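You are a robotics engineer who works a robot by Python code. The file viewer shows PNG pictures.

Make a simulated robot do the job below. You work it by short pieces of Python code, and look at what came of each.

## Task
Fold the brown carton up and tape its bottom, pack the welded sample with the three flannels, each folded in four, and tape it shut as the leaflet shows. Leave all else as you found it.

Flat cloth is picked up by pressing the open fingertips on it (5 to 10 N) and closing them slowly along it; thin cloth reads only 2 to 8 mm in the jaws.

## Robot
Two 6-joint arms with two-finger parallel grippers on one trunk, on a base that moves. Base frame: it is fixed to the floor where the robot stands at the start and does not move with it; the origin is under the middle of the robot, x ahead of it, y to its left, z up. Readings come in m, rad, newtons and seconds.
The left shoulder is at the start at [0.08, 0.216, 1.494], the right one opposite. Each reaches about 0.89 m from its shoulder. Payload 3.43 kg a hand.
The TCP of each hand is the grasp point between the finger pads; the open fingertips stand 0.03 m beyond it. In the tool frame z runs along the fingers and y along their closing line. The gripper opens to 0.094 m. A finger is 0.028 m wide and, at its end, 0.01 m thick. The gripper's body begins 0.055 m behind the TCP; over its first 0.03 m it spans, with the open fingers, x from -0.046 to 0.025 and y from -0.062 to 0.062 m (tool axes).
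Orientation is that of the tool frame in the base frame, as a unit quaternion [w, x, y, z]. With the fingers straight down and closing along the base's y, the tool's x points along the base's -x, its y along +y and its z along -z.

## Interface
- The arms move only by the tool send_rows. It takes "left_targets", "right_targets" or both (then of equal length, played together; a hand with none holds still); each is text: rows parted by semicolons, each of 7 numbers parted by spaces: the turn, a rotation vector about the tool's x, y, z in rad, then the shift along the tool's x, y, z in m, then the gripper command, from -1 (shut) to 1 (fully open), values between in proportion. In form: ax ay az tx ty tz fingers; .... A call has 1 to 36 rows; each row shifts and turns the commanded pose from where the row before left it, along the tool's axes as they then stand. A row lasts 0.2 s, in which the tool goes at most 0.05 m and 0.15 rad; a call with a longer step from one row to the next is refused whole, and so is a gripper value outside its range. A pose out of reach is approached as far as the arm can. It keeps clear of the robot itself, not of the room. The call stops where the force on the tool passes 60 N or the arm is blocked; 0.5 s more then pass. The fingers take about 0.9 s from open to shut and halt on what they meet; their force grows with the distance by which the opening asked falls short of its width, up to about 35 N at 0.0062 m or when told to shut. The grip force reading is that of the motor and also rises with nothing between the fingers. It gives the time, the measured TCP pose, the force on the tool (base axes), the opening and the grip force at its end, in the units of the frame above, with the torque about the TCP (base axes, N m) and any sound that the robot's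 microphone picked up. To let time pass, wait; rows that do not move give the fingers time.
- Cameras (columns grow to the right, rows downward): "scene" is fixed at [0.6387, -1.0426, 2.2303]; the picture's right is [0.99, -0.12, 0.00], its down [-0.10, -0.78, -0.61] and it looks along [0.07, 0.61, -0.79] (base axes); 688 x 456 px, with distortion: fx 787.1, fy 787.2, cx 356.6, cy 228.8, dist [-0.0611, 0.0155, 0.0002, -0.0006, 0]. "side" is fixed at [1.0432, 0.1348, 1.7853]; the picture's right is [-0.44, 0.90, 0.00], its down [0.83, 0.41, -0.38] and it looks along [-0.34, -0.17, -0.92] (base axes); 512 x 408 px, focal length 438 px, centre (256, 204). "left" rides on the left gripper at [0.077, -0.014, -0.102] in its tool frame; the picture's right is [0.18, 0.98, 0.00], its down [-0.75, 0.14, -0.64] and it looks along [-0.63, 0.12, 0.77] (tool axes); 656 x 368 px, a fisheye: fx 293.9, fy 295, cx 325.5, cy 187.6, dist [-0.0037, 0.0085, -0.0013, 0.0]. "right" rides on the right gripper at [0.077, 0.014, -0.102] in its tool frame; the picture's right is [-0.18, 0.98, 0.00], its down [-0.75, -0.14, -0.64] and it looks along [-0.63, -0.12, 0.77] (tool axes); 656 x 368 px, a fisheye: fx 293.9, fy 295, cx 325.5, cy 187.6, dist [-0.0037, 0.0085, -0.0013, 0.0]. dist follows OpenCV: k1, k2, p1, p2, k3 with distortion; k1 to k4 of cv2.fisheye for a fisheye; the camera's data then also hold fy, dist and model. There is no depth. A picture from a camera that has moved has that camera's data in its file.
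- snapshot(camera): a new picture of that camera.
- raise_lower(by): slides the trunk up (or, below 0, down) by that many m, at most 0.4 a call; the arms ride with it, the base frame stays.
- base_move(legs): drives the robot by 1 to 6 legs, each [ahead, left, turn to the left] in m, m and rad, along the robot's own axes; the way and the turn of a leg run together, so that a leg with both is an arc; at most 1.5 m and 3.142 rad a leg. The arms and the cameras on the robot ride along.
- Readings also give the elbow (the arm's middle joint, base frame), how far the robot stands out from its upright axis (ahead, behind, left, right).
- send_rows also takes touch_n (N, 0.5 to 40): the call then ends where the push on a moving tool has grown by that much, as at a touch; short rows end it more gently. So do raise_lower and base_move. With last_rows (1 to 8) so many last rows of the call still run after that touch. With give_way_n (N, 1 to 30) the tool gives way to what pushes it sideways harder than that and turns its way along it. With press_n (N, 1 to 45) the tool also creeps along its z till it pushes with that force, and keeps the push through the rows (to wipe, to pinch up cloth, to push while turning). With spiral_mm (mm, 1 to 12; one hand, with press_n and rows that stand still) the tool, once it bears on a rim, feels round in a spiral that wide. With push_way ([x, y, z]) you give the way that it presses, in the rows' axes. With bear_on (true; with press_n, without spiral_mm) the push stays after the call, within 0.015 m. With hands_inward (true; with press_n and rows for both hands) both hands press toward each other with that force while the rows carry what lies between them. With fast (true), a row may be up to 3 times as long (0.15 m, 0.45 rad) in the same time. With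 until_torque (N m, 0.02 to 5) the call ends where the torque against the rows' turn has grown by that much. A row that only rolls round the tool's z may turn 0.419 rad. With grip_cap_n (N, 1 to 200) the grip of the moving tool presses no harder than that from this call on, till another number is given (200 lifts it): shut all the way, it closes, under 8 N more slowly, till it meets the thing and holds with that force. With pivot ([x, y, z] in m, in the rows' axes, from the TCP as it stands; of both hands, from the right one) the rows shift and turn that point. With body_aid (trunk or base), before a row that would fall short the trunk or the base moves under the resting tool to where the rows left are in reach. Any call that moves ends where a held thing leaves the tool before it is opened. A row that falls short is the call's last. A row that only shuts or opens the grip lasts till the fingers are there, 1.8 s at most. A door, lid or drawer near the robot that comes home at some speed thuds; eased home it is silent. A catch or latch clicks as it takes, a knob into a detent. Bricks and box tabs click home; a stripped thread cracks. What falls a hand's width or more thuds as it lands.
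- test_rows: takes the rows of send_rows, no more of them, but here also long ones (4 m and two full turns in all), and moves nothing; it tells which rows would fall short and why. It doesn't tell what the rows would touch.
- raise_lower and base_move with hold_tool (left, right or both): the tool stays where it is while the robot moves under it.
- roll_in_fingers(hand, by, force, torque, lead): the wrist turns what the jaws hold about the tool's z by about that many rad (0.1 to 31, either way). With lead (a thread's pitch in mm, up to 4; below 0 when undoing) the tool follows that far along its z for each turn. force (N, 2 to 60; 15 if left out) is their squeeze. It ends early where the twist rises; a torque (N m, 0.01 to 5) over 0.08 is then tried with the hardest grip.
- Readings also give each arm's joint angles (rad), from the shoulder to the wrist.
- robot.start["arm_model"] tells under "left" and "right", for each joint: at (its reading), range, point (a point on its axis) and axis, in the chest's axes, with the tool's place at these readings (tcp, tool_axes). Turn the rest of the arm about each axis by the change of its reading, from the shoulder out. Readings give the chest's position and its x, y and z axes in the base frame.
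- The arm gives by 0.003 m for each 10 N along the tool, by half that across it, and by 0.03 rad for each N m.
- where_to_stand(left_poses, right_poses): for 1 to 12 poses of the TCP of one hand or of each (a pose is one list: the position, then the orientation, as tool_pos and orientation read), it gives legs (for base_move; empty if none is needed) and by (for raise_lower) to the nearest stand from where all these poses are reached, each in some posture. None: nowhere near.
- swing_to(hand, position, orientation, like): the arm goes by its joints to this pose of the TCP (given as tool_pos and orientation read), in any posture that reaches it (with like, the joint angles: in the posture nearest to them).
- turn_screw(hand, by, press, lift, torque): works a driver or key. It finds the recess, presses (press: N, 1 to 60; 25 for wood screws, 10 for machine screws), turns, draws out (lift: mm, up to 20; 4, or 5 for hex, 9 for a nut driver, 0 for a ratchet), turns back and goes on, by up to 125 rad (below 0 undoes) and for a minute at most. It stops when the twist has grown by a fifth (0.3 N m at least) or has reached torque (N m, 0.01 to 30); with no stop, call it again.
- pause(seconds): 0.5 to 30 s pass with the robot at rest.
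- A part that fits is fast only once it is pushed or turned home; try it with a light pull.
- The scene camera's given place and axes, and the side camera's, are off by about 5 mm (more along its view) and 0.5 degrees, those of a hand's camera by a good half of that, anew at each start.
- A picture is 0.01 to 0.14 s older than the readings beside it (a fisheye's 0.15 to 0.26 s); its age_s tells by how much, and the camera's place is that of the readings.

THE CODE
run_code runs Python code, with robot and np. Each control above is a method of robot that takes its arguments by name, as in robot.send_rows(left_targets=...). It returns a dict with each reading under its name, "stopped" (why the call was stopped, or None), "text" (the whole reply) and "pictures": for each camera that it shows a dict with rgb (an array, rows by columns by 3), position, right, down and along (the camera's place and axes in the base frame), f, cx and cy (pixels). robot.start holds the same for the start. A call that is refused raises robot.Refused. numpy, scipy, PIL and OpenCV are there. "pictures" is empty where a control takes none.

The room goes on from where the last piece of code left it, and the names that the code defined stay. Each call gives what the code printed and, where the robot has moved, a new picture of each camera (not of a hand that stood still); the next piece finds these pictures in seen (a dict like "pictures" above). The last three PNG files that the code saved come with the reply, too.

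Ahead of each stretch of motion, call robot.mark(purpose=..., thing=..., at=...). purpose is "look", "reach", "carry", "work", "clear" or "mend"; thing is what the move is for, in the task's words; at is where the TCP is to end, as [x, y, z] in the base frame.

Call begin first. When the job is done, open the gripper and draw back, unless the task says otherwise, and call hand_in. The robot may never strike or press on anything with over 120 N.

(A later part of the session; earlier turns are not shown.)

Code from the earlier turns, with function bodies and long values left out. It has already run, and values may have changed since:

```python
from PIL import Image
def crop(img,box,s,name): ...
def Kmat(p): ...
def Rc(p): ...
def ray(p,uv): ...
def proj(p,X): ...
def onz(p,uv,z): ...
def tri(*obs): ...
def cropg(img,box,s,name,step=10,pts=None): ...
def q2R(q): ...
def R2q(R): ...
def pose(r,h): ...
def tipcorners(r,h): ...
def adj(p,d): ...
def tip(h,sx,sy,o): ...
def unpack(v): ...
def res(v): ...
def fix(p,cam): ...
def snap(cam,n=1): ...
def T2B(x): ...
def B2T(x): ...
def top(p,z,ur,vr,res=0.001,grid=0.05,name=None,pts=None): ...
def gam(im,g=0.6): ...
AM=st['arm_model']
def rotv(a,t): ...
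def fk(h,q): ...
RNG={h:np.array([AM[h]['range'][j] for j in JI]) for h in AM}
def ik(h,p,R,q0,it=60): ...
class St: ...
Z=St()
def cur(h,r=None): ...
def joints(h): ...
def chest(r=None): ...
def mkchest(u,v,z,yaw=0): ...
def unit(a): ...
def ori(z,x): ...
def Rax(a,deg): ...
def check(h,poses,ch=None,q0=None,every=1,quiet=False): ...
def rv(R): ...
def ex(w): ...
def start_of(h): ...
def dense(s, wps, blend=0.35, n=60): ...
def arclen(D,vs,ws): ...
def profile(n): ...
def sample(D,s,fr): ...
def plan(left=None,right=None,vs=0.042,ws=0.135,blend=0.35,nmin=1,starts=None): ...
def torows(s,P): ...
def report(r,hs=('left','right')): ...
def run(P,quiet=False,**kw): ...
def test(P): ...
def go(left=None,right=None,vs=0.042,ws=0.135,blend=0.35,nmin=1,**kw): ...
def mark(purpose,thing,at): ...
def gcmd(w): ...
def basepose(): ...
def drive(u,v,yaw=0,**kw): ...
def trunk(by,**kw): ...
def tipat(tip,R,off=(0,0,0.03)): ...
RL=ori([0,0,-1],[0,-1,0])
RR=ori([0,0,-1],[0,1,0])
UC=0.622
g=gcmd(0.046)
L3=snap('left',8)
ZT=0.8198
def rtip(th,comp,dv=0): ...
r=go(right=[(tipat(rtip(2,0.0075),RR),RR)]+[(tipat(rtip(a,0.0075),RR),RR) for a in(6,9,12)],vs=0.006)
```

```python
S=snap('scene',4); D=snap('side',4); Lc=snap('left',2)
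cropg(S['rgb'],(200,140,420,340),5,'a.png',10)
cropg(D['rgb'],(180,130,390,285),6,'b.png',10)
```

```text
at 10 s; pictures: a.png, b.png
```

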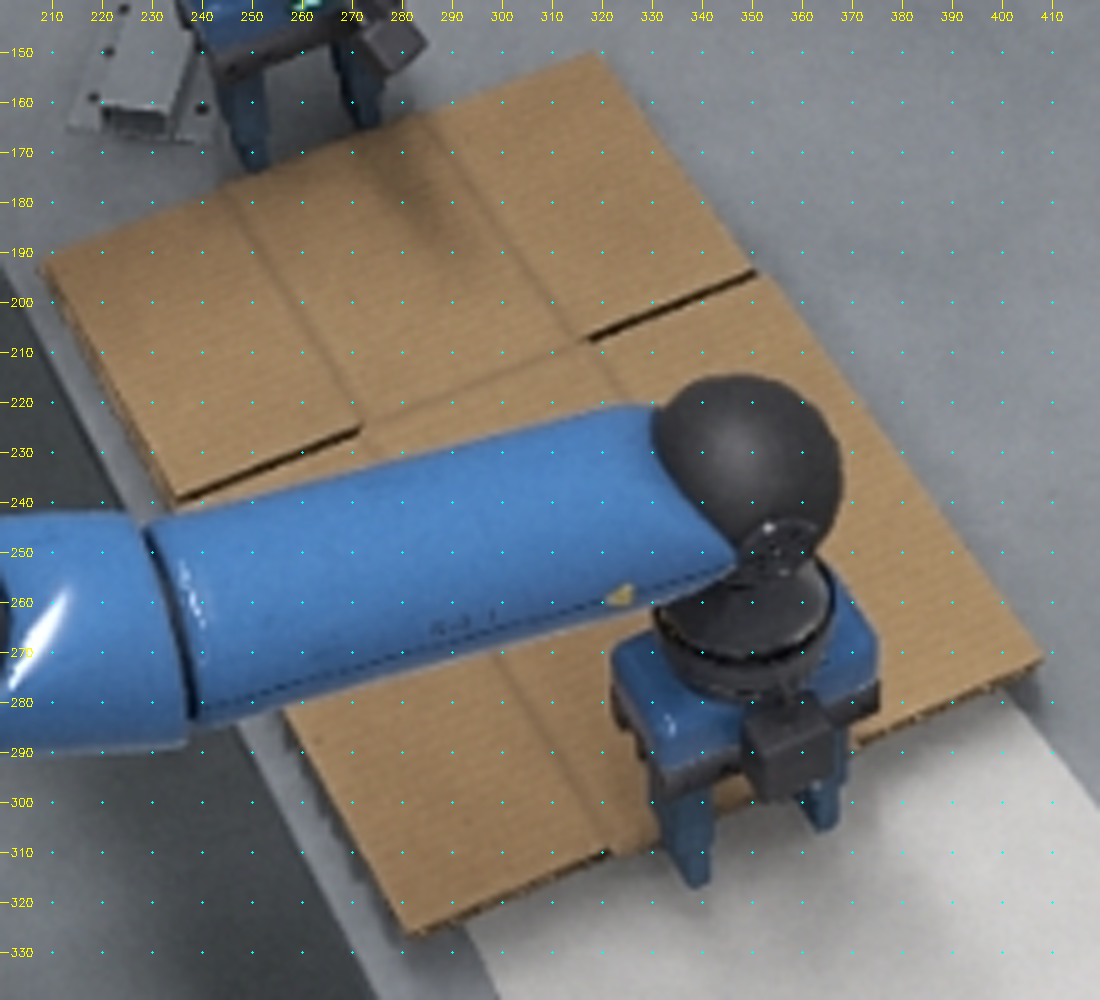

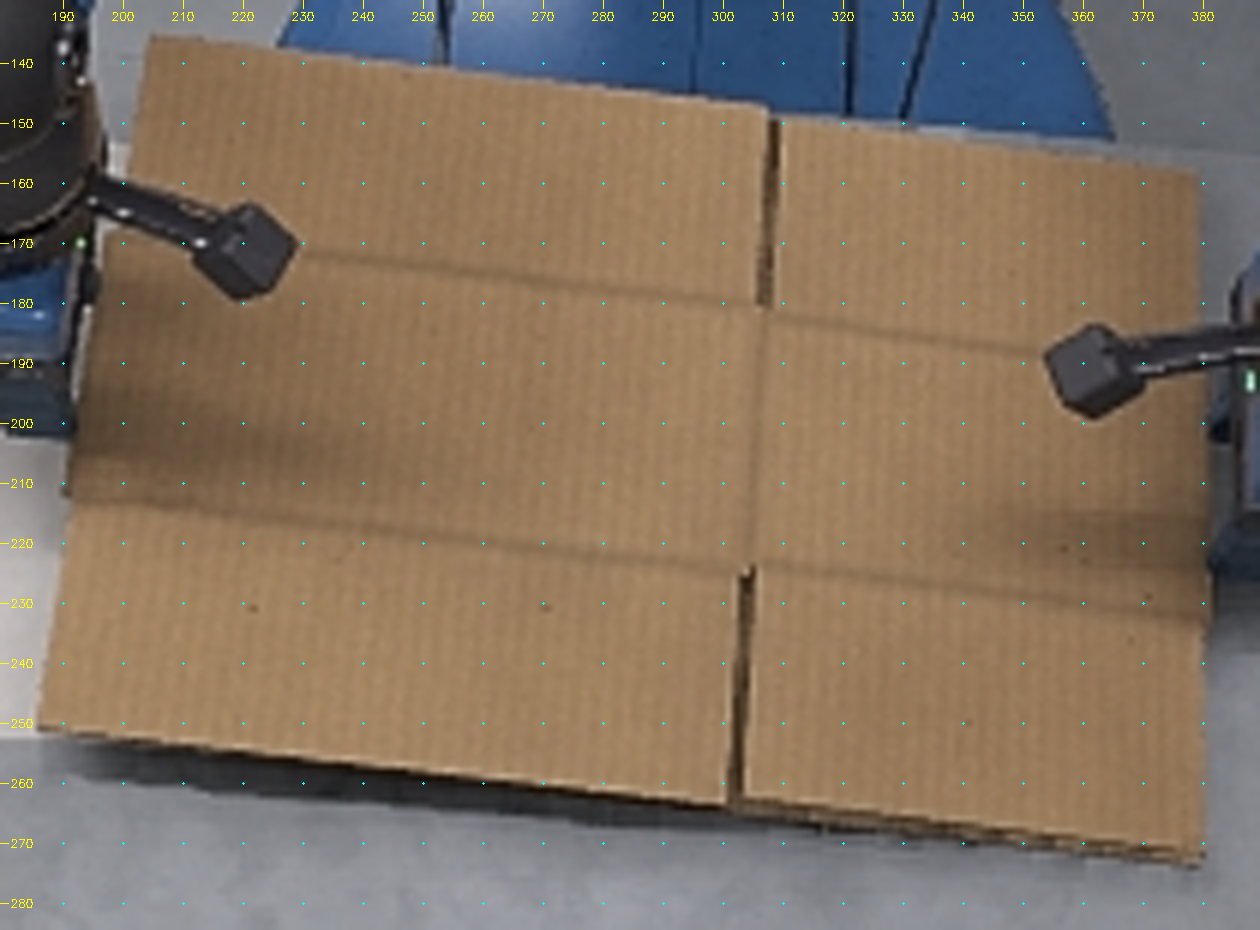

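```python
def T3(*o):
    X,e=tri(*o); return B2T(X).round(4),e
print(T3((S,(271.7,225.3)),(D,(307,181.5))),T3((S,(316.8,207.8)),(D,(304,224.5))))
print(T3((S,(408.5,271.3)),(D,(185.7,251))),T3((S,(281.7,326)),(D,(204.5,135.5))))
print(T3((S,(319,149.8)),(D,(380,271))),T3((S,(208,191.5)),(D,(379,158.5))))
```

```text
(array([ 0.568 , -0.1591,  0.8423]), [0.0002, 0.0002]) (array([ 0.6783, -0.1606,  0.8441]), [0.0005, 0.0005])
(array([ 0.7709, -0.416 ,  0.8582]), [0.0007, 0.0007]) (array([ 0.4783, -0.4165,  0.8605]), [0.0004, 0.0004])
(array([0.7662, 0.014 , 0.829 ]), [0.0016, 0.0016]) (array([0.4794, 0.0158, 0.8246]), [0.0005, 0.0005])
at 10 s; pictures: none, as the robot has not moved
```

```python
pl,pr=Z.cmd['left'][0],Z.cmd['right'][0]
r=go(left=[(pl+[0,-0.004,0],RL)],right=[(pr+[0,0.004,0],RR)],vs=0.0012)
S=snap('scene',4); D=snap('side',4)
cropg(S['rgb'],(200,140,420,340),5,'a.png',10)
cropg(D['rgb'],(180,130,390,285),6,'b.png',10)
```

```text
t=11.4 stopped=None
 l p=[0.6213 0.0317 0.8508] F=[-0.1 21.9  2.1] T=[ 0.74 -0.06  0.02] gap=0.0462 fg=0.1 q=[-0.03  0.28  1.08 -0.03 -1.36  1.62] dev=[-0.7  7.2  0.7] 0.030
 r p=[ 0.6223 -0.4308  0.8881] F=[ -1.2 -22.1   2.2] T=[-0.44 -0.04  0.04] gap=0.0467 fg=0.1 q=[ 0.07  0.28  1.2  -0.03 -1.48  1.48] dev=[ 0.3 -7.6  1.5] 0.026
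 left joints allow a turn about the tool's z of: [4.538, -1.396] | right joints allow a turn about the tool's z of: [1.396, -4.363]
at 11 s; pictures: scene, side, a.png, b.png
```

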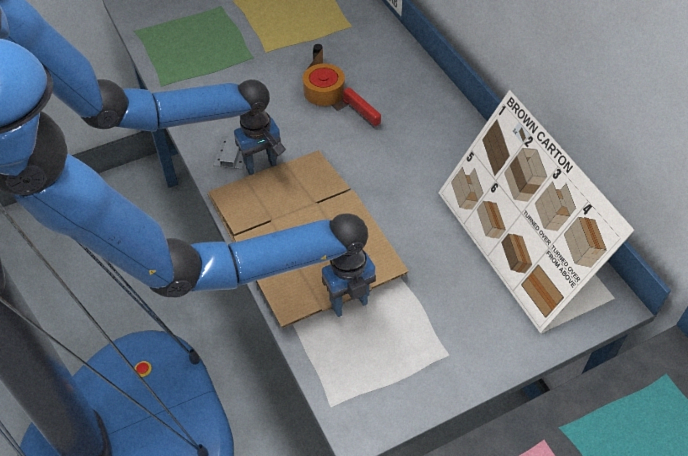

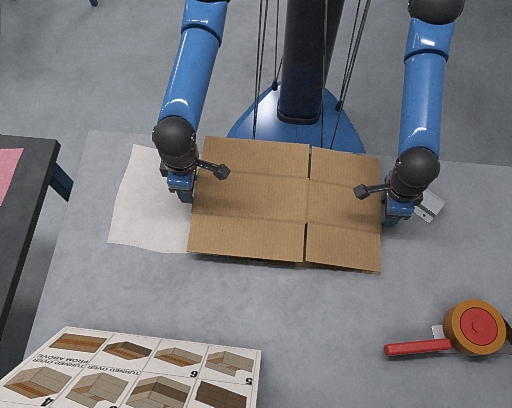

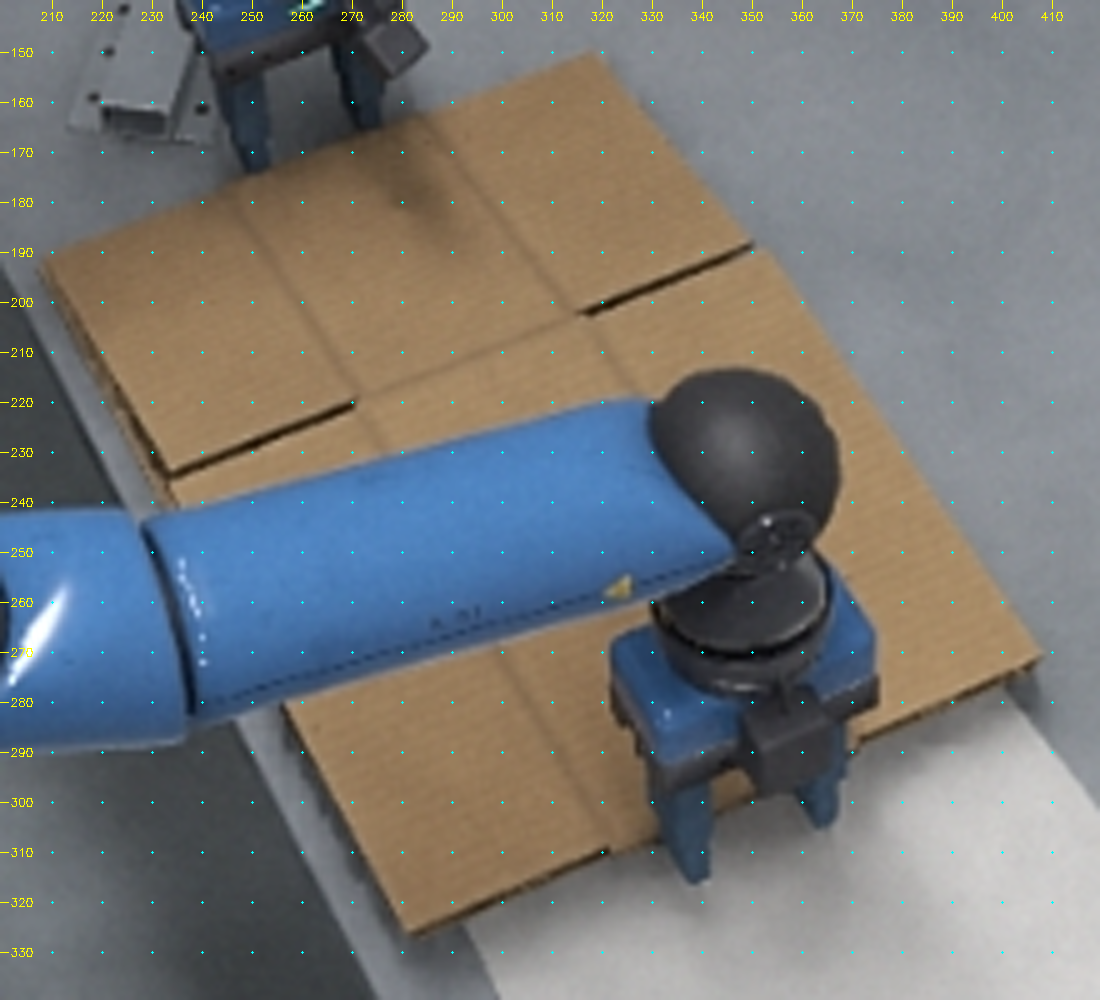

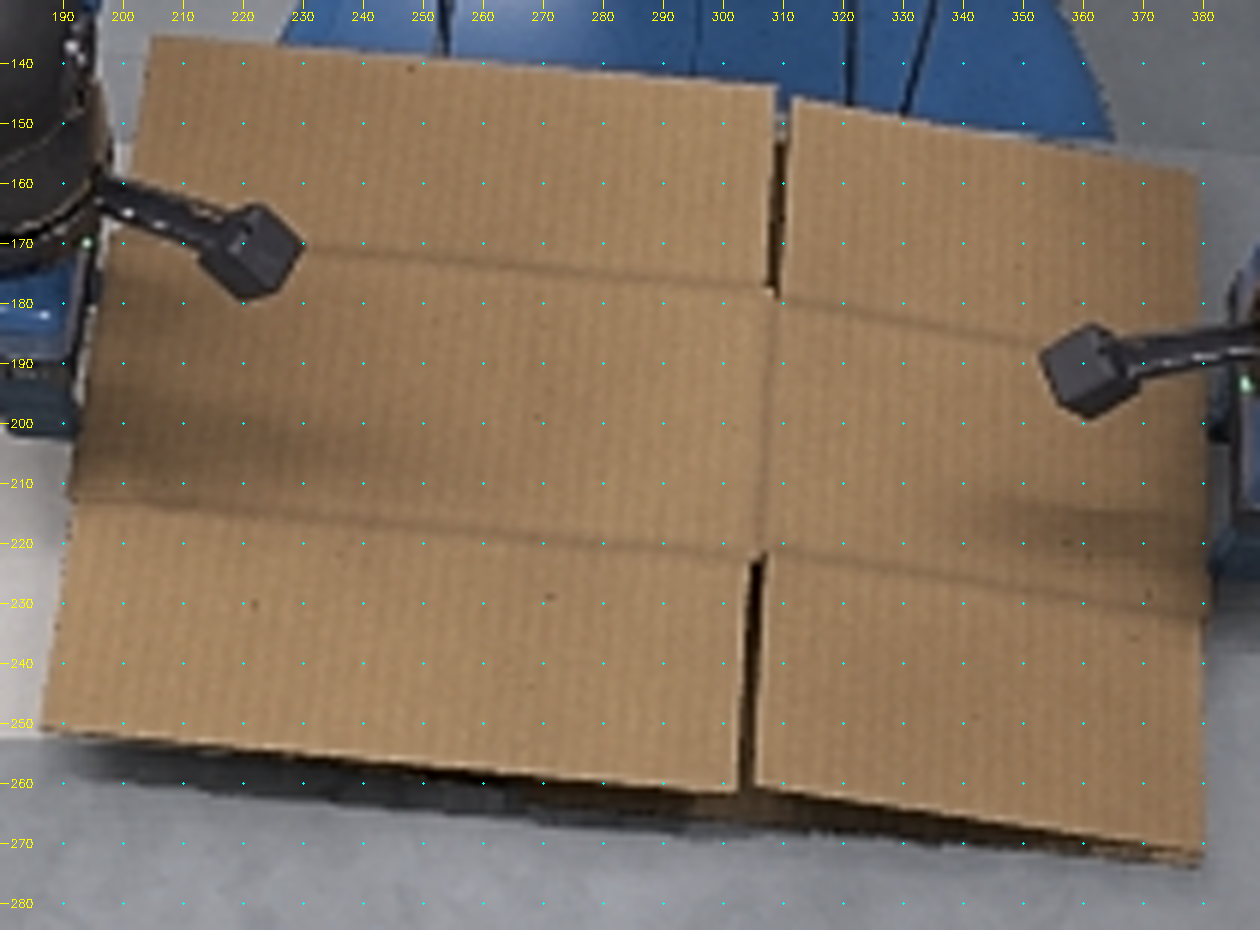

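```python
vL=Z.cmd['left'][0][1]
def rtip(th,comp,lag=0):
    t=np.radians(th); t0=np.radians(2)
    return np.array([UC,vL-(0.468-0.18*(1-np.cos(t)))+comp,0.8255+0.18*(np.sin(t)-np.sin(t0))-lag])
W=[(tipat(rtip(a,np.interp(a,[12,25,50],[0.0164,0.014,0.012]),np.interp(a,[12,50],[0,0.003])),RR),RR) for a in range(16,51,2)]
r=go(right=W,vs=0.012); report(r,('left',))
Lc=snap('left'); Image.fromarray(Lc['rgb']).save('a.png')
```

```text
t=14.1 stopped=None
 r p=[ 0.6225 -0.3708  0.9915] F=[ -1.6 -16.6  15.2] T=[-0.11  0.24  0.24] gap=0.0467 fg=0.0 q=[-0.05  0.27  1.54 -0.01 -1.82  1.6 ] dev=[ 0.5 -3.6  7.4] 0.016
 right joints allow a turn about the tool's z of: [1.396, -4.538]
t=14.1 stopped=None
 l p=[0.6202 0.0323 0.8503] F=[ 0.7 22.   0.1] T=[0.75 0.03 0.05] gap=0.0462 fg=0.1 q=[-0.03  0.28  1.08 -0.03 -1.36  1.63] dev=[-1.8  7.8  0.2] 0.030
 right joints allow a turn about the tool's z of: [1.396, -4.538]
at 14 s; pictures: scene, right, side, a.png
```

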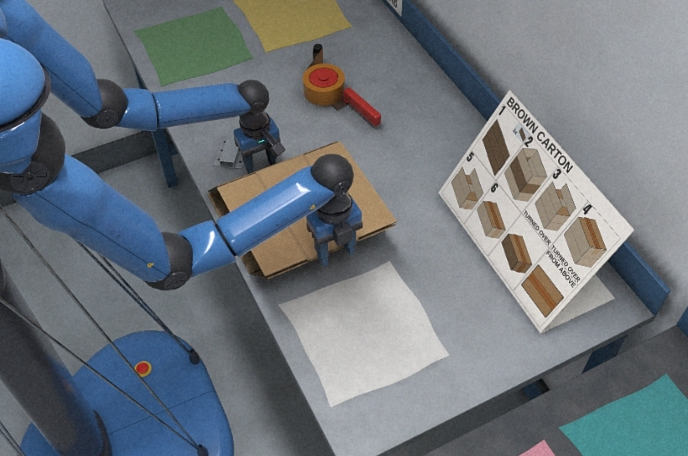

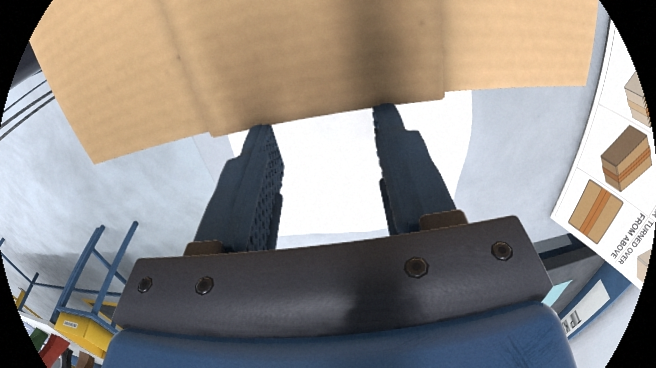

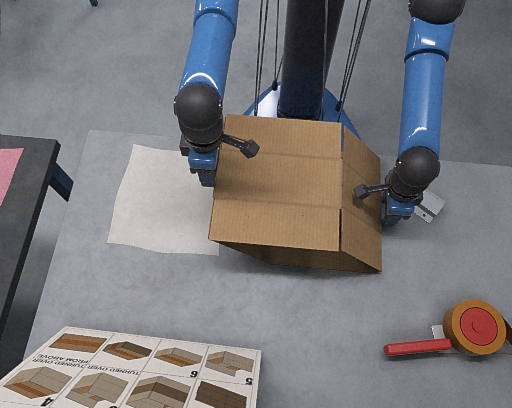

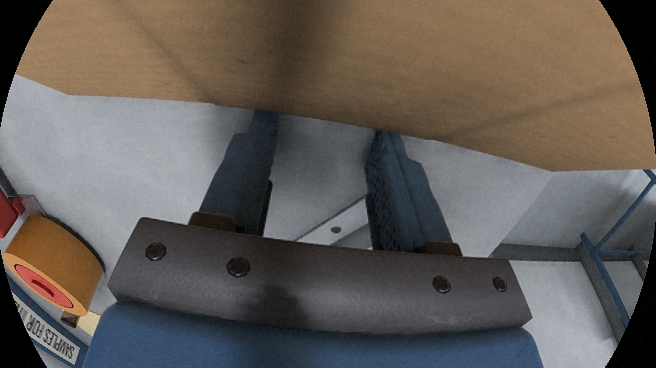

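```python
S=snap('scene',4); D=snap('side',4); Rc_=snap('right',2)
cropg(S['rgb'],(195,125,415,300),6,'a.png',10)
cropg(D['rgb'],(190,100,400,285),6,'b.png',10)
cropg(Rc_['rgb'],(190,70,460,170),5.5,'c.png',10)
```

```text
at 14 s; pictures: a.png, b.png, c.png
```

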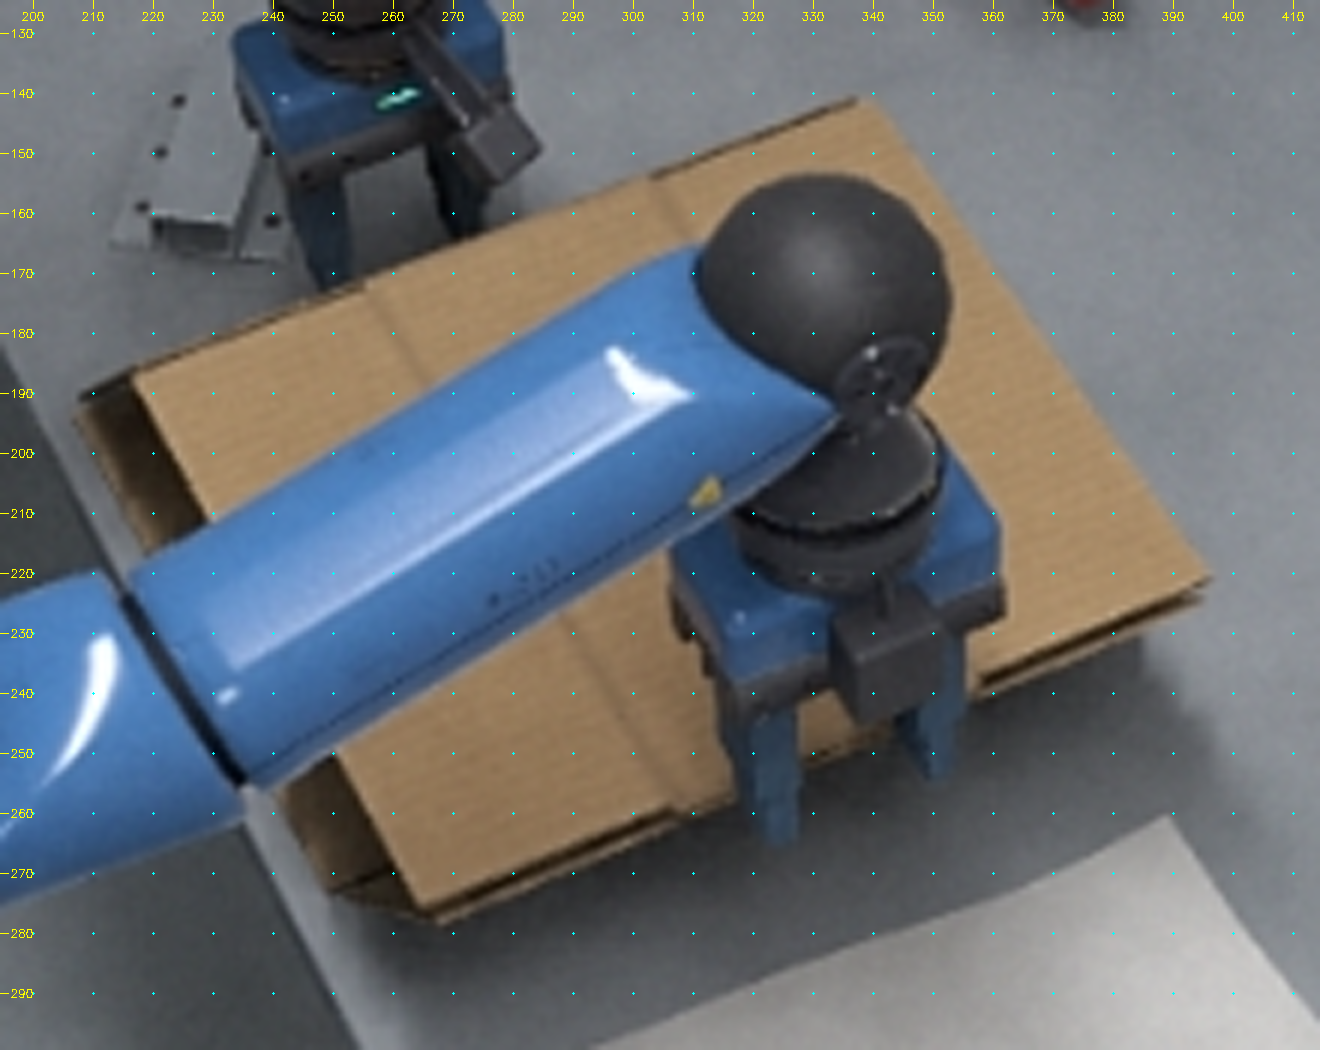

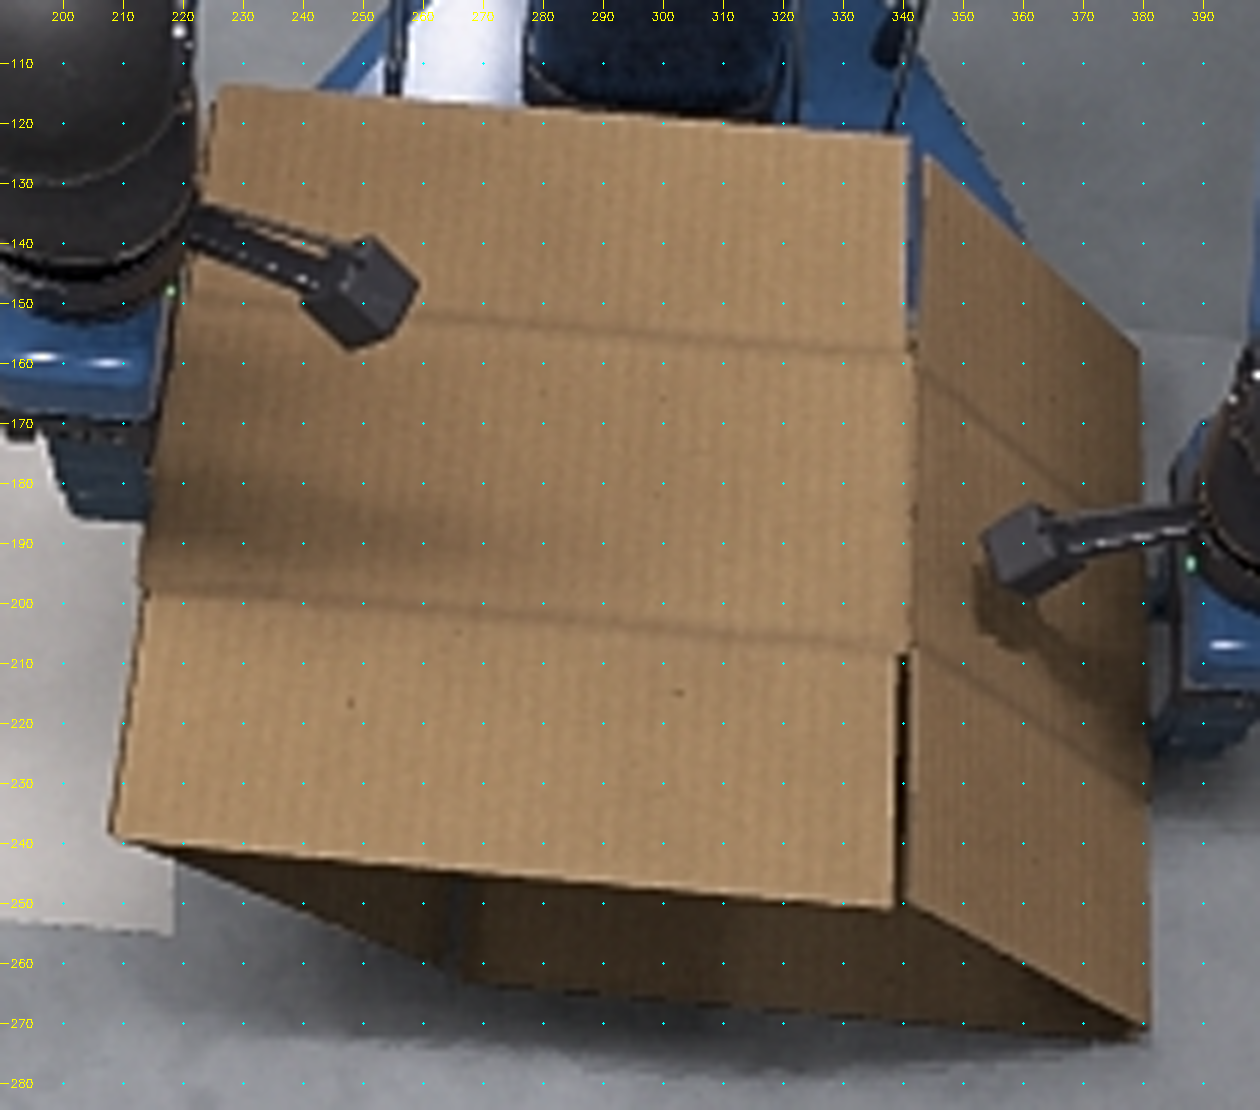

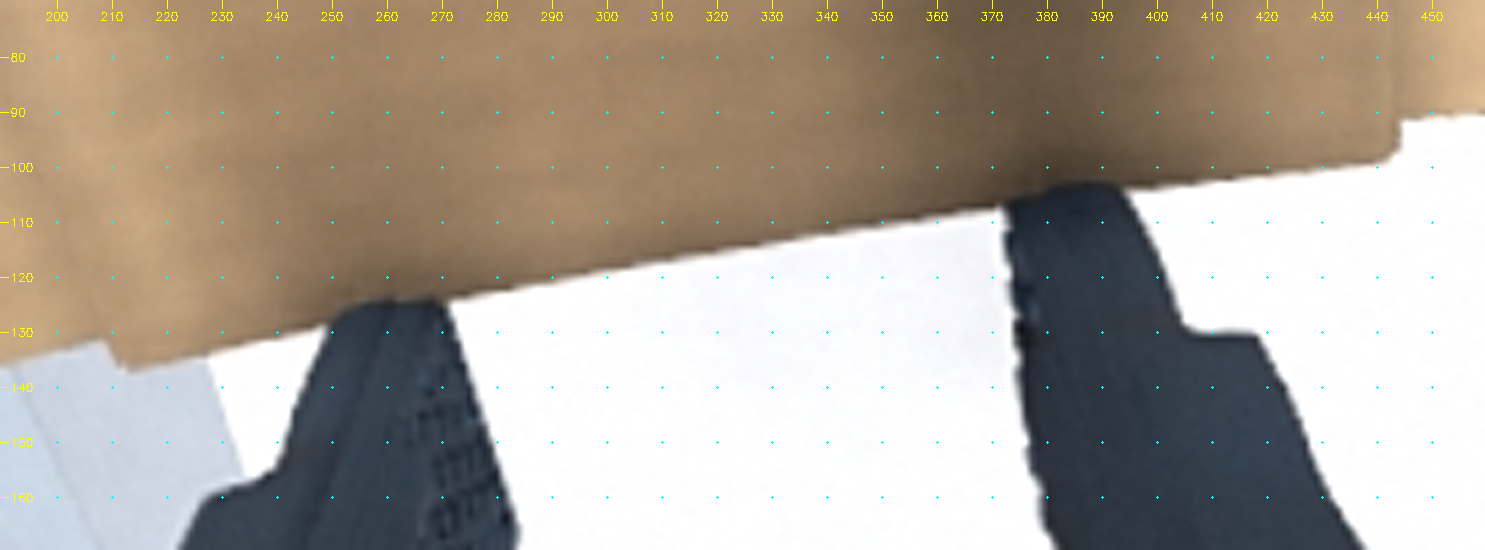

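```python
for a,b in(((396.5,221),(209.5,239)),((338.5,141.5),(338.5,251)),((265,275.5),(226,114)),((217,186.5),(341,122.5)),((303,154),(340,208.5)),((255,172.5),(341,158.5))): print(T3((S,a),(D,b)))
print(B2T(onz(S,(249,273),0.823)),B2T(onz(D,(267.5,263.5),0.823)),B2T(onz(D,(380,273),0.823)))
```

```text
(array([ 0.7707, -0.354 ,  0.9605]), [0.0015, 0.0015])
(array([ 0.7678, -0.0987,  0.9593]), [0.0009, 0.0009])
(array([ 0.4783, -0.3568,  0.9619]), [0.0003, 0.0003])
(array([ 0.4774, -0.1029,  0.9653]), [0.0002, 0.0002])
(array([ 0.6799, -0.0992,  0.9627]), [0.0002, 0.0002])
(array([ 0.5651, -0.1002,  0.9621]), [0.0001, 0.0001])
[ 0.4763 -0.2418  0.823 ] [ 0.7713 -0.2348  0.823 ] [0.768  0.0167 0.823 ]
at 14 s; pictures: none, as the robot has not moved
```

```python
vA,zA,tb=0.0168,0.8231,0.0033
cr0=Z.cmd['right'][0].copy(); t0=np.radians(49)
def LR(al): return Rax('u',-al)@RL
def lpose(th,al,comp):
    t=np.radians(th); zC=ZT+0.0004+0.028*np.sin(np.radians(al))
    vC=vA+tb/np.sin(t)-(max(zC,zA+tb*np.cos(t))-zA)/np.tan(t)-comp
    R=LR(al); return (tipat([UC,vC,zC],R,(0.014,0,0.03)),R)
print(lpose(49,0,0.0088)[0],Z.cmd['left'][0])
PL=[];PR=[]
ths=49+(90-49)*profile(14)[0]
for th in ths:
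    f=(th-49)/41; t=np.radians(th)
    PL.append(lpose(th,42*min(1,f*1.15),0.0088-0.004*f)+(g,))
    PR.append((cr0+np.array([0,0.18*(np.cos(t0)-np.cos(t))-0.001*f,0.18*(np.sin(t)-np.sin(t0))+0.001*f]),RR,g))
check('left',PL,every=6); check('right',PR,every=6)
r=run({'left':PL,'right':PR})
```

```text
[0.622  0.0245 0.8502] [0.622  0.0245 0.8501]
l 0 p [0.622 0.025 0.851] q [-0.02  0.29  1.07  0.02 -1.36  1.6 ] err 0.000 mar 0.65 dq 0.05 elb [0.32 0.04 1.16] wr [0.62 0.03 1.06]
l 6 p [0.622 0.035 0.853] q [ 0.18  0.33  0.96  0.42 -1.38  1.31] err 0.000 mar 0.63 dq 0.07 elb [0.33 0.07 1.16] wr [0.62 0.12 1.04]
l 12 p [0.622 0.045 0.852] q [ 0.31  0.49  0.56  0.71 -1.37  1.02] err 0.000 mar 0.53 dq 0.00 elb [0.37 0.11 1.19] wr [0.62 0.18 1.  ]
l 13 p [0.622 0.046 0.852] q [ 0.31  0.49  0.56  0.71 -1.37  1.01] err 0.000 mar 0.53 dq 0.00 elb [0.37 0.11 1.19] wr [0.62 0.18 1.  ]
r 0 p [ 0.622 -0.364  0.987] q [-0.06  0.27  1.53  0.   -1.8   1.61] err 0.000 mar 0.21 dq 0.02 elb [ 0.3  -0.38  1.16] wr [ 0.62 -0.36  1.19]
r 6 p [ 0.622 -0.313  1.017] q [-0.17  0.3   1.58  0.   -1.89  1.73] err 0.000 mar 0.12 dq 0.02 elb [ 0.31 -0.36  1.16] wr [ 0.62 -0.31  1.22]
r 12 p [ 0.622 -0.254  1.029] q [-0.3   0.34  1.56  0.   -1.9   1.85] err 0.000 mar 0.10 dq 0.02 elb [ 0.32 -0.34  1.17] wr [ 0.62 -0.25  1.23]
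r 13 p [ 0.622 -0.25   1.029] q [-0.31  0.34  1.56  0.   -1.9   1.86] err 0.000 mar 0.10 dq 0.01 elb [ 0.32 -0.34  1.17] wr [ 0.62 -0.25  1.23]
t=17.3 stopped=None
 l p=[0.6208 0.0451 0.8522] F=[-0.6  0.  -0.9] T=[0.12 0.07 0.18] gap=0.0462 fg=0.0 q=[ 0.31  0.47  0.61  0.7  -1.39  1.03] dev=[-1.2 -0.7  0.3] 0.006
 r p=[ 0.622  -0.2501  1.0331] F=[-2.5 -2.5  9.2] T=[ 0.24 -0.24 -0.03] gap=0.0467 fg=0.1 q=[-0.31  0.34  1.57  0.   -1.92  1.86] dev=[ 0.  -0.   3.8] 0.003
 left joints allow a turn about the tool's z of: [4.014, -1.92] | right joints allow a turn about the tool's z of: [1.047, -4.887]
at 17 s; pictures: scene, right, left, side
```

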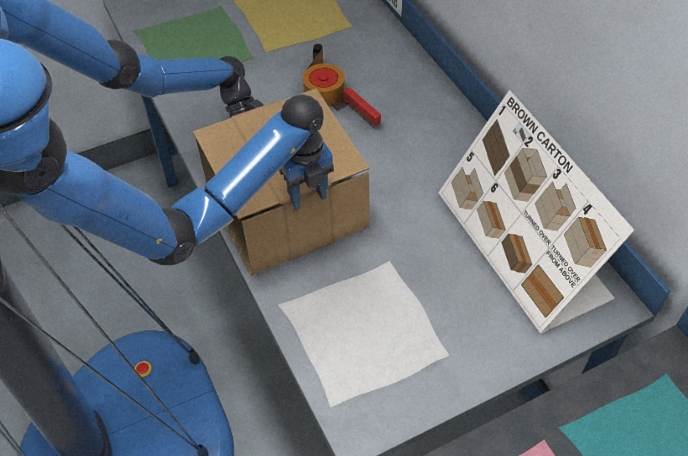

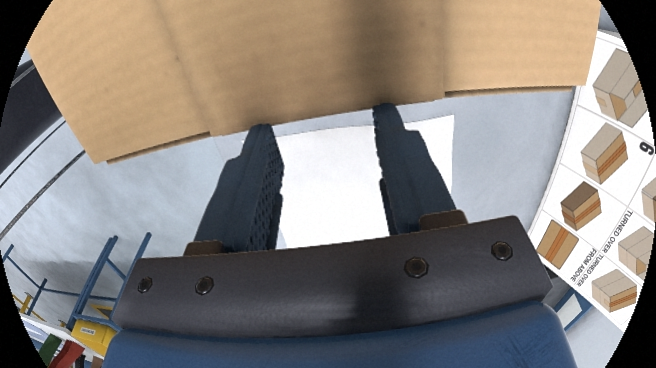

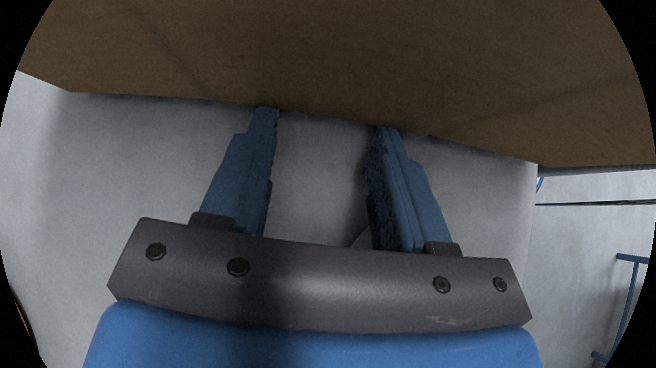

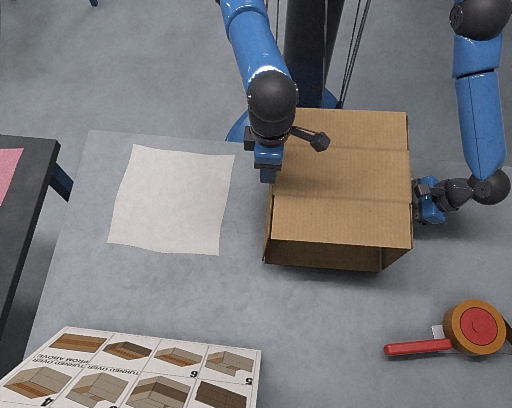

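```python
def ik_all(h,p,R):
    out=[]
    for q5,q6 in((0,-1.2),(1.5,-1.2),(-1.5,-1.2),(0,1.0),(1.5,1.2),(-1.5,1.2)):
        for q7 in(-2,0,2):
            q,e=ik(h,p,R,[0,0.2,1.4,q5,q6,q7],40)
            if e<1e-3 and not any(np.abs(q-o).max()<0.05 for o in out): out.append(q)
    return out
def fastik(h,p,R):
    # closed form (spherical wrist), both wrist branches, no limits applied
    m=AM[h]; sh=np.array(m['point'][1]); w=p-0.205*R[:,2]; d=w-sh
    yaw=np.arctan2(d[1],d[0]); r=np.hypot(d[0],d[1]); D=np.hypot(r,d[2])
    a=0.3641; b=0.3197
    if D>a+b-1e-4 or D<abs(a-b): return [],D
    c=np.arccos((D*D-a*a-b*b)/(2*a*b)); up=np.arctan2(r,-d[2])-np.arctan2(b*np.sin(c),a+b*np.cos(c))
    q1=yaw if h=='left' else -yaw; q2=up-0.1021; q4=c+0.2185
    fa=q2+q4; ey=np.array([np.sin(yaw),-np.cos(yaw),0]); er=np.array([np.cos(yaw),np.sin(yaw),0]); f=er*np.sin(fa)+np.array([0,0,-np.cos(fa)])
    n=np.cross(ey,f); z=R[:,2]; sg=-1 if h=='left' else 1
    ang=np.arccos(np.clip(z@f,-1,1)); ph=np.arctan2(-(z@ey)*1,z@n); out=[]
    for s in(1,-1):
        phi=ph if s==1 else (ph+2*np.pi)%(2*np.pi)-np.pi
        q5=-sg*phi; ax=ey*np.cos(phi)+n*np.sin(phi)
        q7=np.arctan2(np.cross(-ax,R[:,1])@z,(-ax)@R[:,1])*sg
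        out.append(np.array([q1,q2,q4,q5,s*ang,q7]))
    return out,D
for h in('left','right'):
    c,C=chest(); p,R=cur(h); print(joints(h),fastik(h,C.T@(p-c),C.T@R))
    m=AM[h]; P_=np.array(m['point']); print(np.linalg.norm(P_[3]-P_[1]),np.linalg.norm(P_[5]-P_[3]))
    for q in([0.3,0.1,1.5,0.8,-1.0,0.5],[-0.3,-0.2,1.0,-1.2,1.0,-1.5]):
        p,R,_,_=fk(h,q); print(q,fastik(h,p,R)[0])
```

```text
[ 0.314  0.471  0.607  0.702 -1.388  1.031] ([array([ 0.3142,  0.4766,  0.5976, -2.4388,  1.3846, -2.1143]), array([ 0.3142,  0.4766,  0.5976,  0.7027, -1.3846,  1.0273])], np.float64(0.6716024764212096))
0.3642782453015826 0.31972327097038145
[0.3, 0.1, 1.5, 0.8, -1.0, 0.5] [array([ 0.3001,  0.1001,  1.4997, -2.3414,  0.9999, -2.6418]), array([ 0.3001,  0.1001,  1.4997,  0.8001, -0.9999,  0.4998])]
[-0.3, -0.2, 1.0, -1.2, 1.0, -1.5] [array([-0.2999, -0.1997,  0.9992, -1.1997,  1.0002, -1.5006]), array([-0.2999, -0.1997,  0.9992,  1.9419, -1.0002,  1.6409])]
[-0.309  0.344  1.571  0.    -1.916  1.862] ([array([-0.3089,  0.3443,  1.5709,  3.1405,  1.9133, -1.2797]), array([-0.3089,  0.3443,  1.5709, -0.0011, -1.9133,  1.8619])], np.float64(0.5340471662238009))
0.36429604719238995 0.31968152902537245
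[0.3, 0.1, 1.5, 0.8, -1.0, 0.5] [array([ 0.2997,  0.1   ,  1.5   , -2.3414,  0.9997, -2.6415]), array([ 0.2997,  0.1   ,  1.5   ,  0.8002, -0.9997,  0.5001])]
[-0.3, -0.2, 1.0, -1.2, 1.0, -1.5] [array([-0.3004, -0.1999,  1.0002, -1.1998,  0.9998, -1.4999]), array([-0.3004, -0.1999,  1.0002,  1.9418, -0.9998,  1.6417])]
at 17 s; pictures: none, as the robot has not moved
```

```python
ZZ=np.array([0,0,1.])
def gunframe(d,p):
    p=np.radians(p); a=d*np.cos(p)+ZZ*np.sin(p); s=d*np.sin(p)-ZZ*np.cos(p); return np.c_[a,s,np.cross(-a,s)]  # columns a,s,n (left-handed)
def guntool(roller,d,p,gam,cam):
    G=gunframe(d,p); a,s,n=G.T; hh=a*np.cos(0.2)+s*np.sin(0.2); ga=np.radians(gam)
    return roller+0.19*a-0.004*s, ori(n*np.cos(ga)-hh*np.sin(ga),cam*hh), G
def follow(h,poses,ch):
    c,C=ch; best=(-9,None); sols=[]
    for p,R in poses:
        s,D=fastik(h,C.T@(p-c),C.T@R)
        if not s: return -9,None
        sols.append((s,D))
    for b in(0,1):
        Q=np.array([s[b] for s,D in sols]); Q[:,3]=np.unwrap(Q[:,3]); Q[:,5]=np.unwrap(Q[:,5])
        m=min(np.minimum(Q-RNG[h][:,0],RNG[h][:,1]-Q).min(),np.abs(Q[:,4]).min()-0.1,min((0.684-D)*10 for s,D in sols))
        if m>best[0]: best=(m,Q)
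    return best
path=[(-.145,-.055,125),(-.145,0,120),(-.14,.008,85),(-.133,.012,50),(-.06,.012,45),(0,.012,45),(.07,.012,45),(.133,.012,40),(.14,.008,10),(.145,0,-20),(.145,-.055,-25),(.145,-.055,30)]
res_=[]
for h in('left','right'):
  for psi in range(-150,91,15):
    if (h=='left')!=(psi>=0): continue
    d=np.array([np.sin(np.radians(psi)),np.cos(np.radians(psi)),0])
    for gam_ in(0,30):
      for cam in(1,-1):
        T=[guntool(d*s+ZZ*(1.02+z),d,p,gam_,cam) for s,z,p in path]; best=(-9,)
        for du in np.arange(0.33,0.6,0.04):
          for dv in np.arange(-0.3,0.41,0.07):
            b=np.array([-du,dv]); he=np.array([t[0]+0.11*t[2][:,0] for t in T]+[t[0]-0.12*t[1][:,2] for t in T]+[t[0]-0.205*t[1][:,2] for t in T])
            cl=np.linalg.norm(he[:,:2]-b,axis=1).min()
            if cl<0.22: continue
            for zc in(1.49,1.40,1.31):
                m,Q=follow(h,[t[:2] for t in T],mkchest(-du,dv,zc))
                if m>best[0]: best=(round(m,2),round(du,2),round(dv,2),zc,round(cl,2))
        print(h,psi,gam_,cam,*best)
```

```text
left 0 0 1 0.17 0.57 -0.09 1.31 0.37
left 0 0 -1 0.33 0.57 -0.09 1.4 0.37
left 0 30 1 0.02 0.53 -0.09 1.31 0.35
left 0 30 -1 0.19 0.53 0.05 1.4 0.35
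left 15 0 1 0.32 0.57 0.05 1.31 0.36
left 15 0 -1 0.42 0.57 0.05 1.4 0.36
left 15 30 1 0.01 0.49 -0.02 1.31 0.29
left 15 30 -1 0.35 0.57 0.12 1.31 0.41
left 30 0 1 0.29 0.49 0.19 1.31 0.32
left 30 0 -1 0.49 0.57 0.12 1.31 0.35
left 30 30 1 0.02 0.41 0.12 1.31 0.24
left 30 30 -1 0.3 0.41 0.26 1.31 0.31
left 45 0 1 0.26 0.41 0.26 1.31 0.27
left 45 0 -1 0.38 0.45 0.26 1.31 0.3
left 45 30 1 -0.08 0.37 0.19 1.31 0.22
left 45 30 -1 0.21 0.37 0.26 1.31 0.27
left 60 0 1 0.15 0.33 0.33 1.31 0.25
left 60 0 -1 0.23 0.37 0.33 1.31 0.27
left 60 30 1 -9
left 60 30 -1 -9
left 75 0 1 -9
left 75 0 -1 -9
left 75 30 1 -9
left 75 30 -1 -9
left 90 0 1 -9
left 90 0 -1 -9
left 90 30 1 -9
left 90 30 -1 -9
right -150 0 1 -0.64 0.33 0.26 1.31 0.42
right -150 0 -1 -0.64 0.33 0.26 1.31 0.42
right -150 30 1 -0.93 0.33 0.19 1.31 0.38
right -150 30 -1 -0.93 0.33 0.19 1.31 0.38
right -135 0 1 -0.67 0.33 0.33 1.31 0.47
right -135 0 -1 -0.67 0.33 0.33 1.31 0.47
right -135 30 1 -0.94 0.33 0.26 1.31 0.42
right -135 30 -1 -0.94 0.33 0.26 1.31 0.42
right -120 0 1 -0.74 0.33 0.4 1.31 0.51
right -120 0 -1 -0.74 0.33 0.4 1.31 0.51
right -120 30 1 -0.97 0.33 0.33 1.31 0.45
right -120 30 -1 -0.97 0.33 0.33 1.31 0.45
right -105 0 1 -0.82 0.33 0.26 1.4 0.34
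right -105 0 -1 -0.82 0.33 0.26 1.4 0.34
right -105 30 1 -0.95 0.33 0.19 1.4 0.27
right -105 30 -1 -0.95 0.33 0.19 1.4 0.27
right -90 0 1 -0.84 0.33 0.26 1.4 0.26
right -90 0 -1 -0.84 0.33 0.26 1.4 0.26
right -90 30 1 -0.96 0.33 0.26 1.4 0.26
right -90 30 -1 -0.96 0.33 0.26 1.4 0.26
right -75 0 1 -0.14 0.49 -0.3 1.31 0.22
right -75 0 -1 0.01 0.49 -0.3 1.31 0.22
right -75 30 1 -0.25 0.41 -0.3 1.31 0.22
right -75 30 -1 0.09 0.45 -0.3 1.31 0.23
right -60 0 1 0.21 0.49 -0.23 1.31 0.24
right -60 0 -1 0.35 0.49 -0.23 1.31 0.24
right -60 30 1 -0.16 0.53 -0.16 1.31 0.23
right -60 30 -1 0.27 0.53 -0.16 1.31 0.23
right -45 0 1 0.28 0.57 -0.09 1.31 0.26
right -45 0 -1 0.46 0.53 -0.16 1.31 0.28
right -45 30 1 -0.08 0.57 -0.02 1.31 0.24
right -45 30 -1 0.26 0.57 -0.02 1.31 0.24
right -30 0 1 0.22 0.57 0.05 1.31 0.26
right -30 0 -1 0.38 0.57 0.05 1.4 0.26
right -30 30 1 0.02 0.53 0.12 1.31 0.22
right -30 30 -1 0.23 0.57 0.05 1.31 0.29
right -15 0 1 0.14 0.57 0.19 1.31 0.3
right -15 0 -1 0.31 0.57 0.19 1.4 0.3
right -15 30 1 0.02 0.53 0.19 1.31 0.29
right -15 30 -1 0.17 0.57 0.33 1.4 0.29
at 17 s; pictures: none, as the robot has not moved
```

```python
BETA=45; sb,cb=np.sin(np.radians(BETA)),np.cos(np.radians(BETA))
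HL=ori([sb,-cb,0],[-cb,-sb,0]); HR=ori([sb,cb,0],[-cb,sb,0]); CO=(0.014,0,0.03); gh=gcmd(0.08)
cr=Z.cmd['right'][0].copy()
Wr=[(cr+np.array([0,-0.18*np.cos(t),0.18*(np.sin(t)-1)]),RR) for t in np.radians([95,100,105,110])]
pl=Z.cmd['left'][0]
Wl=[(pl+[0,0.025,0.06],Rax('v',-8)@Z.cmd['left'][1]),(tipat([UC,0.08,0.95],HL,CO),HL,gh)]
P=plan(left=Wl,right=Wr)
check('left',P['left'],every=3); check('right',P['right'],every=12)
# clearance of the left camera from the leaning wall
for (p,R,_),(q,_,_) in zip(P['left'],P['right']):
    lean=(q[1]-cr[1])/0.18; c=p+R@[0.098,-0.014,-0.107]; t_=p+R@[0.014,0.05,0.03]; t2=p+R@[0.014,-0.05,0.03]
    print([round(x[1]-0.021-lean*(min(x[2],1.0)-0.823),3) for x in(c,t_,t2)],round(min((p+R@np.array(o))[2] for o in([-.046,.062,-.055],[-.046,-.062,-.055],[-.014,.05,.03],[-.014,-.05,.03])),3),end=' ')
```

```text
l 0 p [0.622 0.051 0.865] q [ 0.33  0.43  0.73  0.71 -1.44  1.04] err 0.000 mar 0.57 dq 0.12 elb [0.35 0.1  1.18] wr [0.62 0.19 1.02]
l 3 p [0.62  0.077 0.918] q [ 0.43  0.22  1.19  0.81 -1.49  0.91] err 0.000 mar 0.52 dq 0.11 elb [0.29 0.09 1.15] wr [0.57 0.22 1.06]
l 6 p [0.617 0.088 0.928] q [ 0.52  0.11  1.25  1.03 -1.35  0.51] err 0.000 mar 0.65 dq 0.14 elb [0.25 0.08 1.14] wr [0.52 0.23 1.04]
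l 9 p [0.614 0.099 0.939] q [ 0.6   0.09  1.15  1.34 -1.32  0.02] err 0.000 mar 0.69 dq 0.17 elb [0.24 0.08 1.14] wr [0.48 0.24 1.  ]
l 12 p [0.611 0.11  0.949] q [ 0.65  0.16  0.91  1.62 -1.42 -0.47] err 0.000 mar 0.59 dq 0.14 elb [0.26 0.1  1.14] wr [0.47 0.25 0.96]
l 13 p [0.611 0.111 0.95 ] q [ 0.65  0.18  0.86  1.65 -1.44 -0.54] err 0.000 mar 0.57 dq 0.06 elb [0.26 0.11 1.14] wr [0.47 0.26 0.95]
r 0 p [ 0.622 -0.248  1.029] q [-0.31  0.34  1.56  0.   -1.9   1.87] err 0.000 mar 0.10 dq 0.01 elb [ 0.32 -0.34  1.17] wr [ 0.62 -0.25  1.23]
r 12 p [ 0.622 -0.19   1.019] q [-0.43  0.4   1.45  0.   -1.84  1.98] err 0.000 mar 0.16 dq 0.01 elb [ 0.33 -0.32  1.17] wr [ 0.62 -0.19  1.22]
r 13 p [ 0.622 -0.189  1.018] q [-0.43  0.4   1.44  0.   -1.84  1.98] err 0.000 mar 0.17 dq 0.00 elb [ 0.33 -0.31  1.17] wr [ 0.62 -0.19  1.22]
[np.float64(0.027), np.float64(-0.0), np.float64(-0.0)] 0.832 [np.float64(0.036), np.float64(0.01), np.float64(0.01)] 0.857 [np.float64(0.041), np.float64(0.018), np.float64(0.016)] 0.872 [np.float64(0.04), np.float64(0.02), np.float64(0.016)] 0.871 [np.float64(0.039), np.float64(0.022), np.float64(0.016)] 0.87 [np.float64(0.039), np.float64(0.024), np.float64(0.015)] 0.87 [np.float64(0.038), np.float64(0.026), np.float64(0.013)] 0.871 [np.float64(0.038), np.float64(0.028), np.float64(0.011)] 0.873 [np.float64(0.038), np.float64(0.03), np.float64(0.009)] 0.876 [np.float64(0.037), np.float64(0.031), np.float64(0.007)] 0.881 [np.float64(0.038), np.float64(0.032), np.float64(0.004)] 0.885 [np.float64(0.042), np.float64(0.033), np.float64(0.001)] 0.886 [np.float64(0.046), np.float64(0.033), np.float64(-0.001)] 0.887 [np.float64(0.048), np.float64(0.033), np.float64(-0.002)] 0.888
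at 17 s; pictures: none, as the robot has not moved
```

```python
Wl=[(pl+[0,0.025,0.06],Rax('v',-8)@Z.cmd['left'][1]),(tipat([UC,0.088,0.938],HL,CO),HL,gh)]
r=go(left=Wl,right=Wr)
```

```text
t=20.5 stopped=None
 l p=[0.6096 0.1186 0.9395] F=[-0.7  2.2  0.1] T=[-0.09  0.16  0.08] gap=0.0803 fg=0.3 q=[ 0.67  0.22  0.76  1.64 -1.46 -0.6 ] dev=[-1.1 -0.6  1.5] 0.005
 r p=[ 0.622  -0.1882  1.0199] F=[-1.7 -0.1  5.1] T=[0.19 0.02 0.21] gap=0.0467 fg=0.0 q=[-0.43  0.4   1.45  0.   -1.85  1.98] dev=[-0.   0.3  1.5] 0.003
 left joints allow a turn about the tool's z of: [2.269, -3.491] | right joints allow a turn about the tool's z of: [0.873, -4.887]
at 20 s; pictures: scene, right, left, side
```

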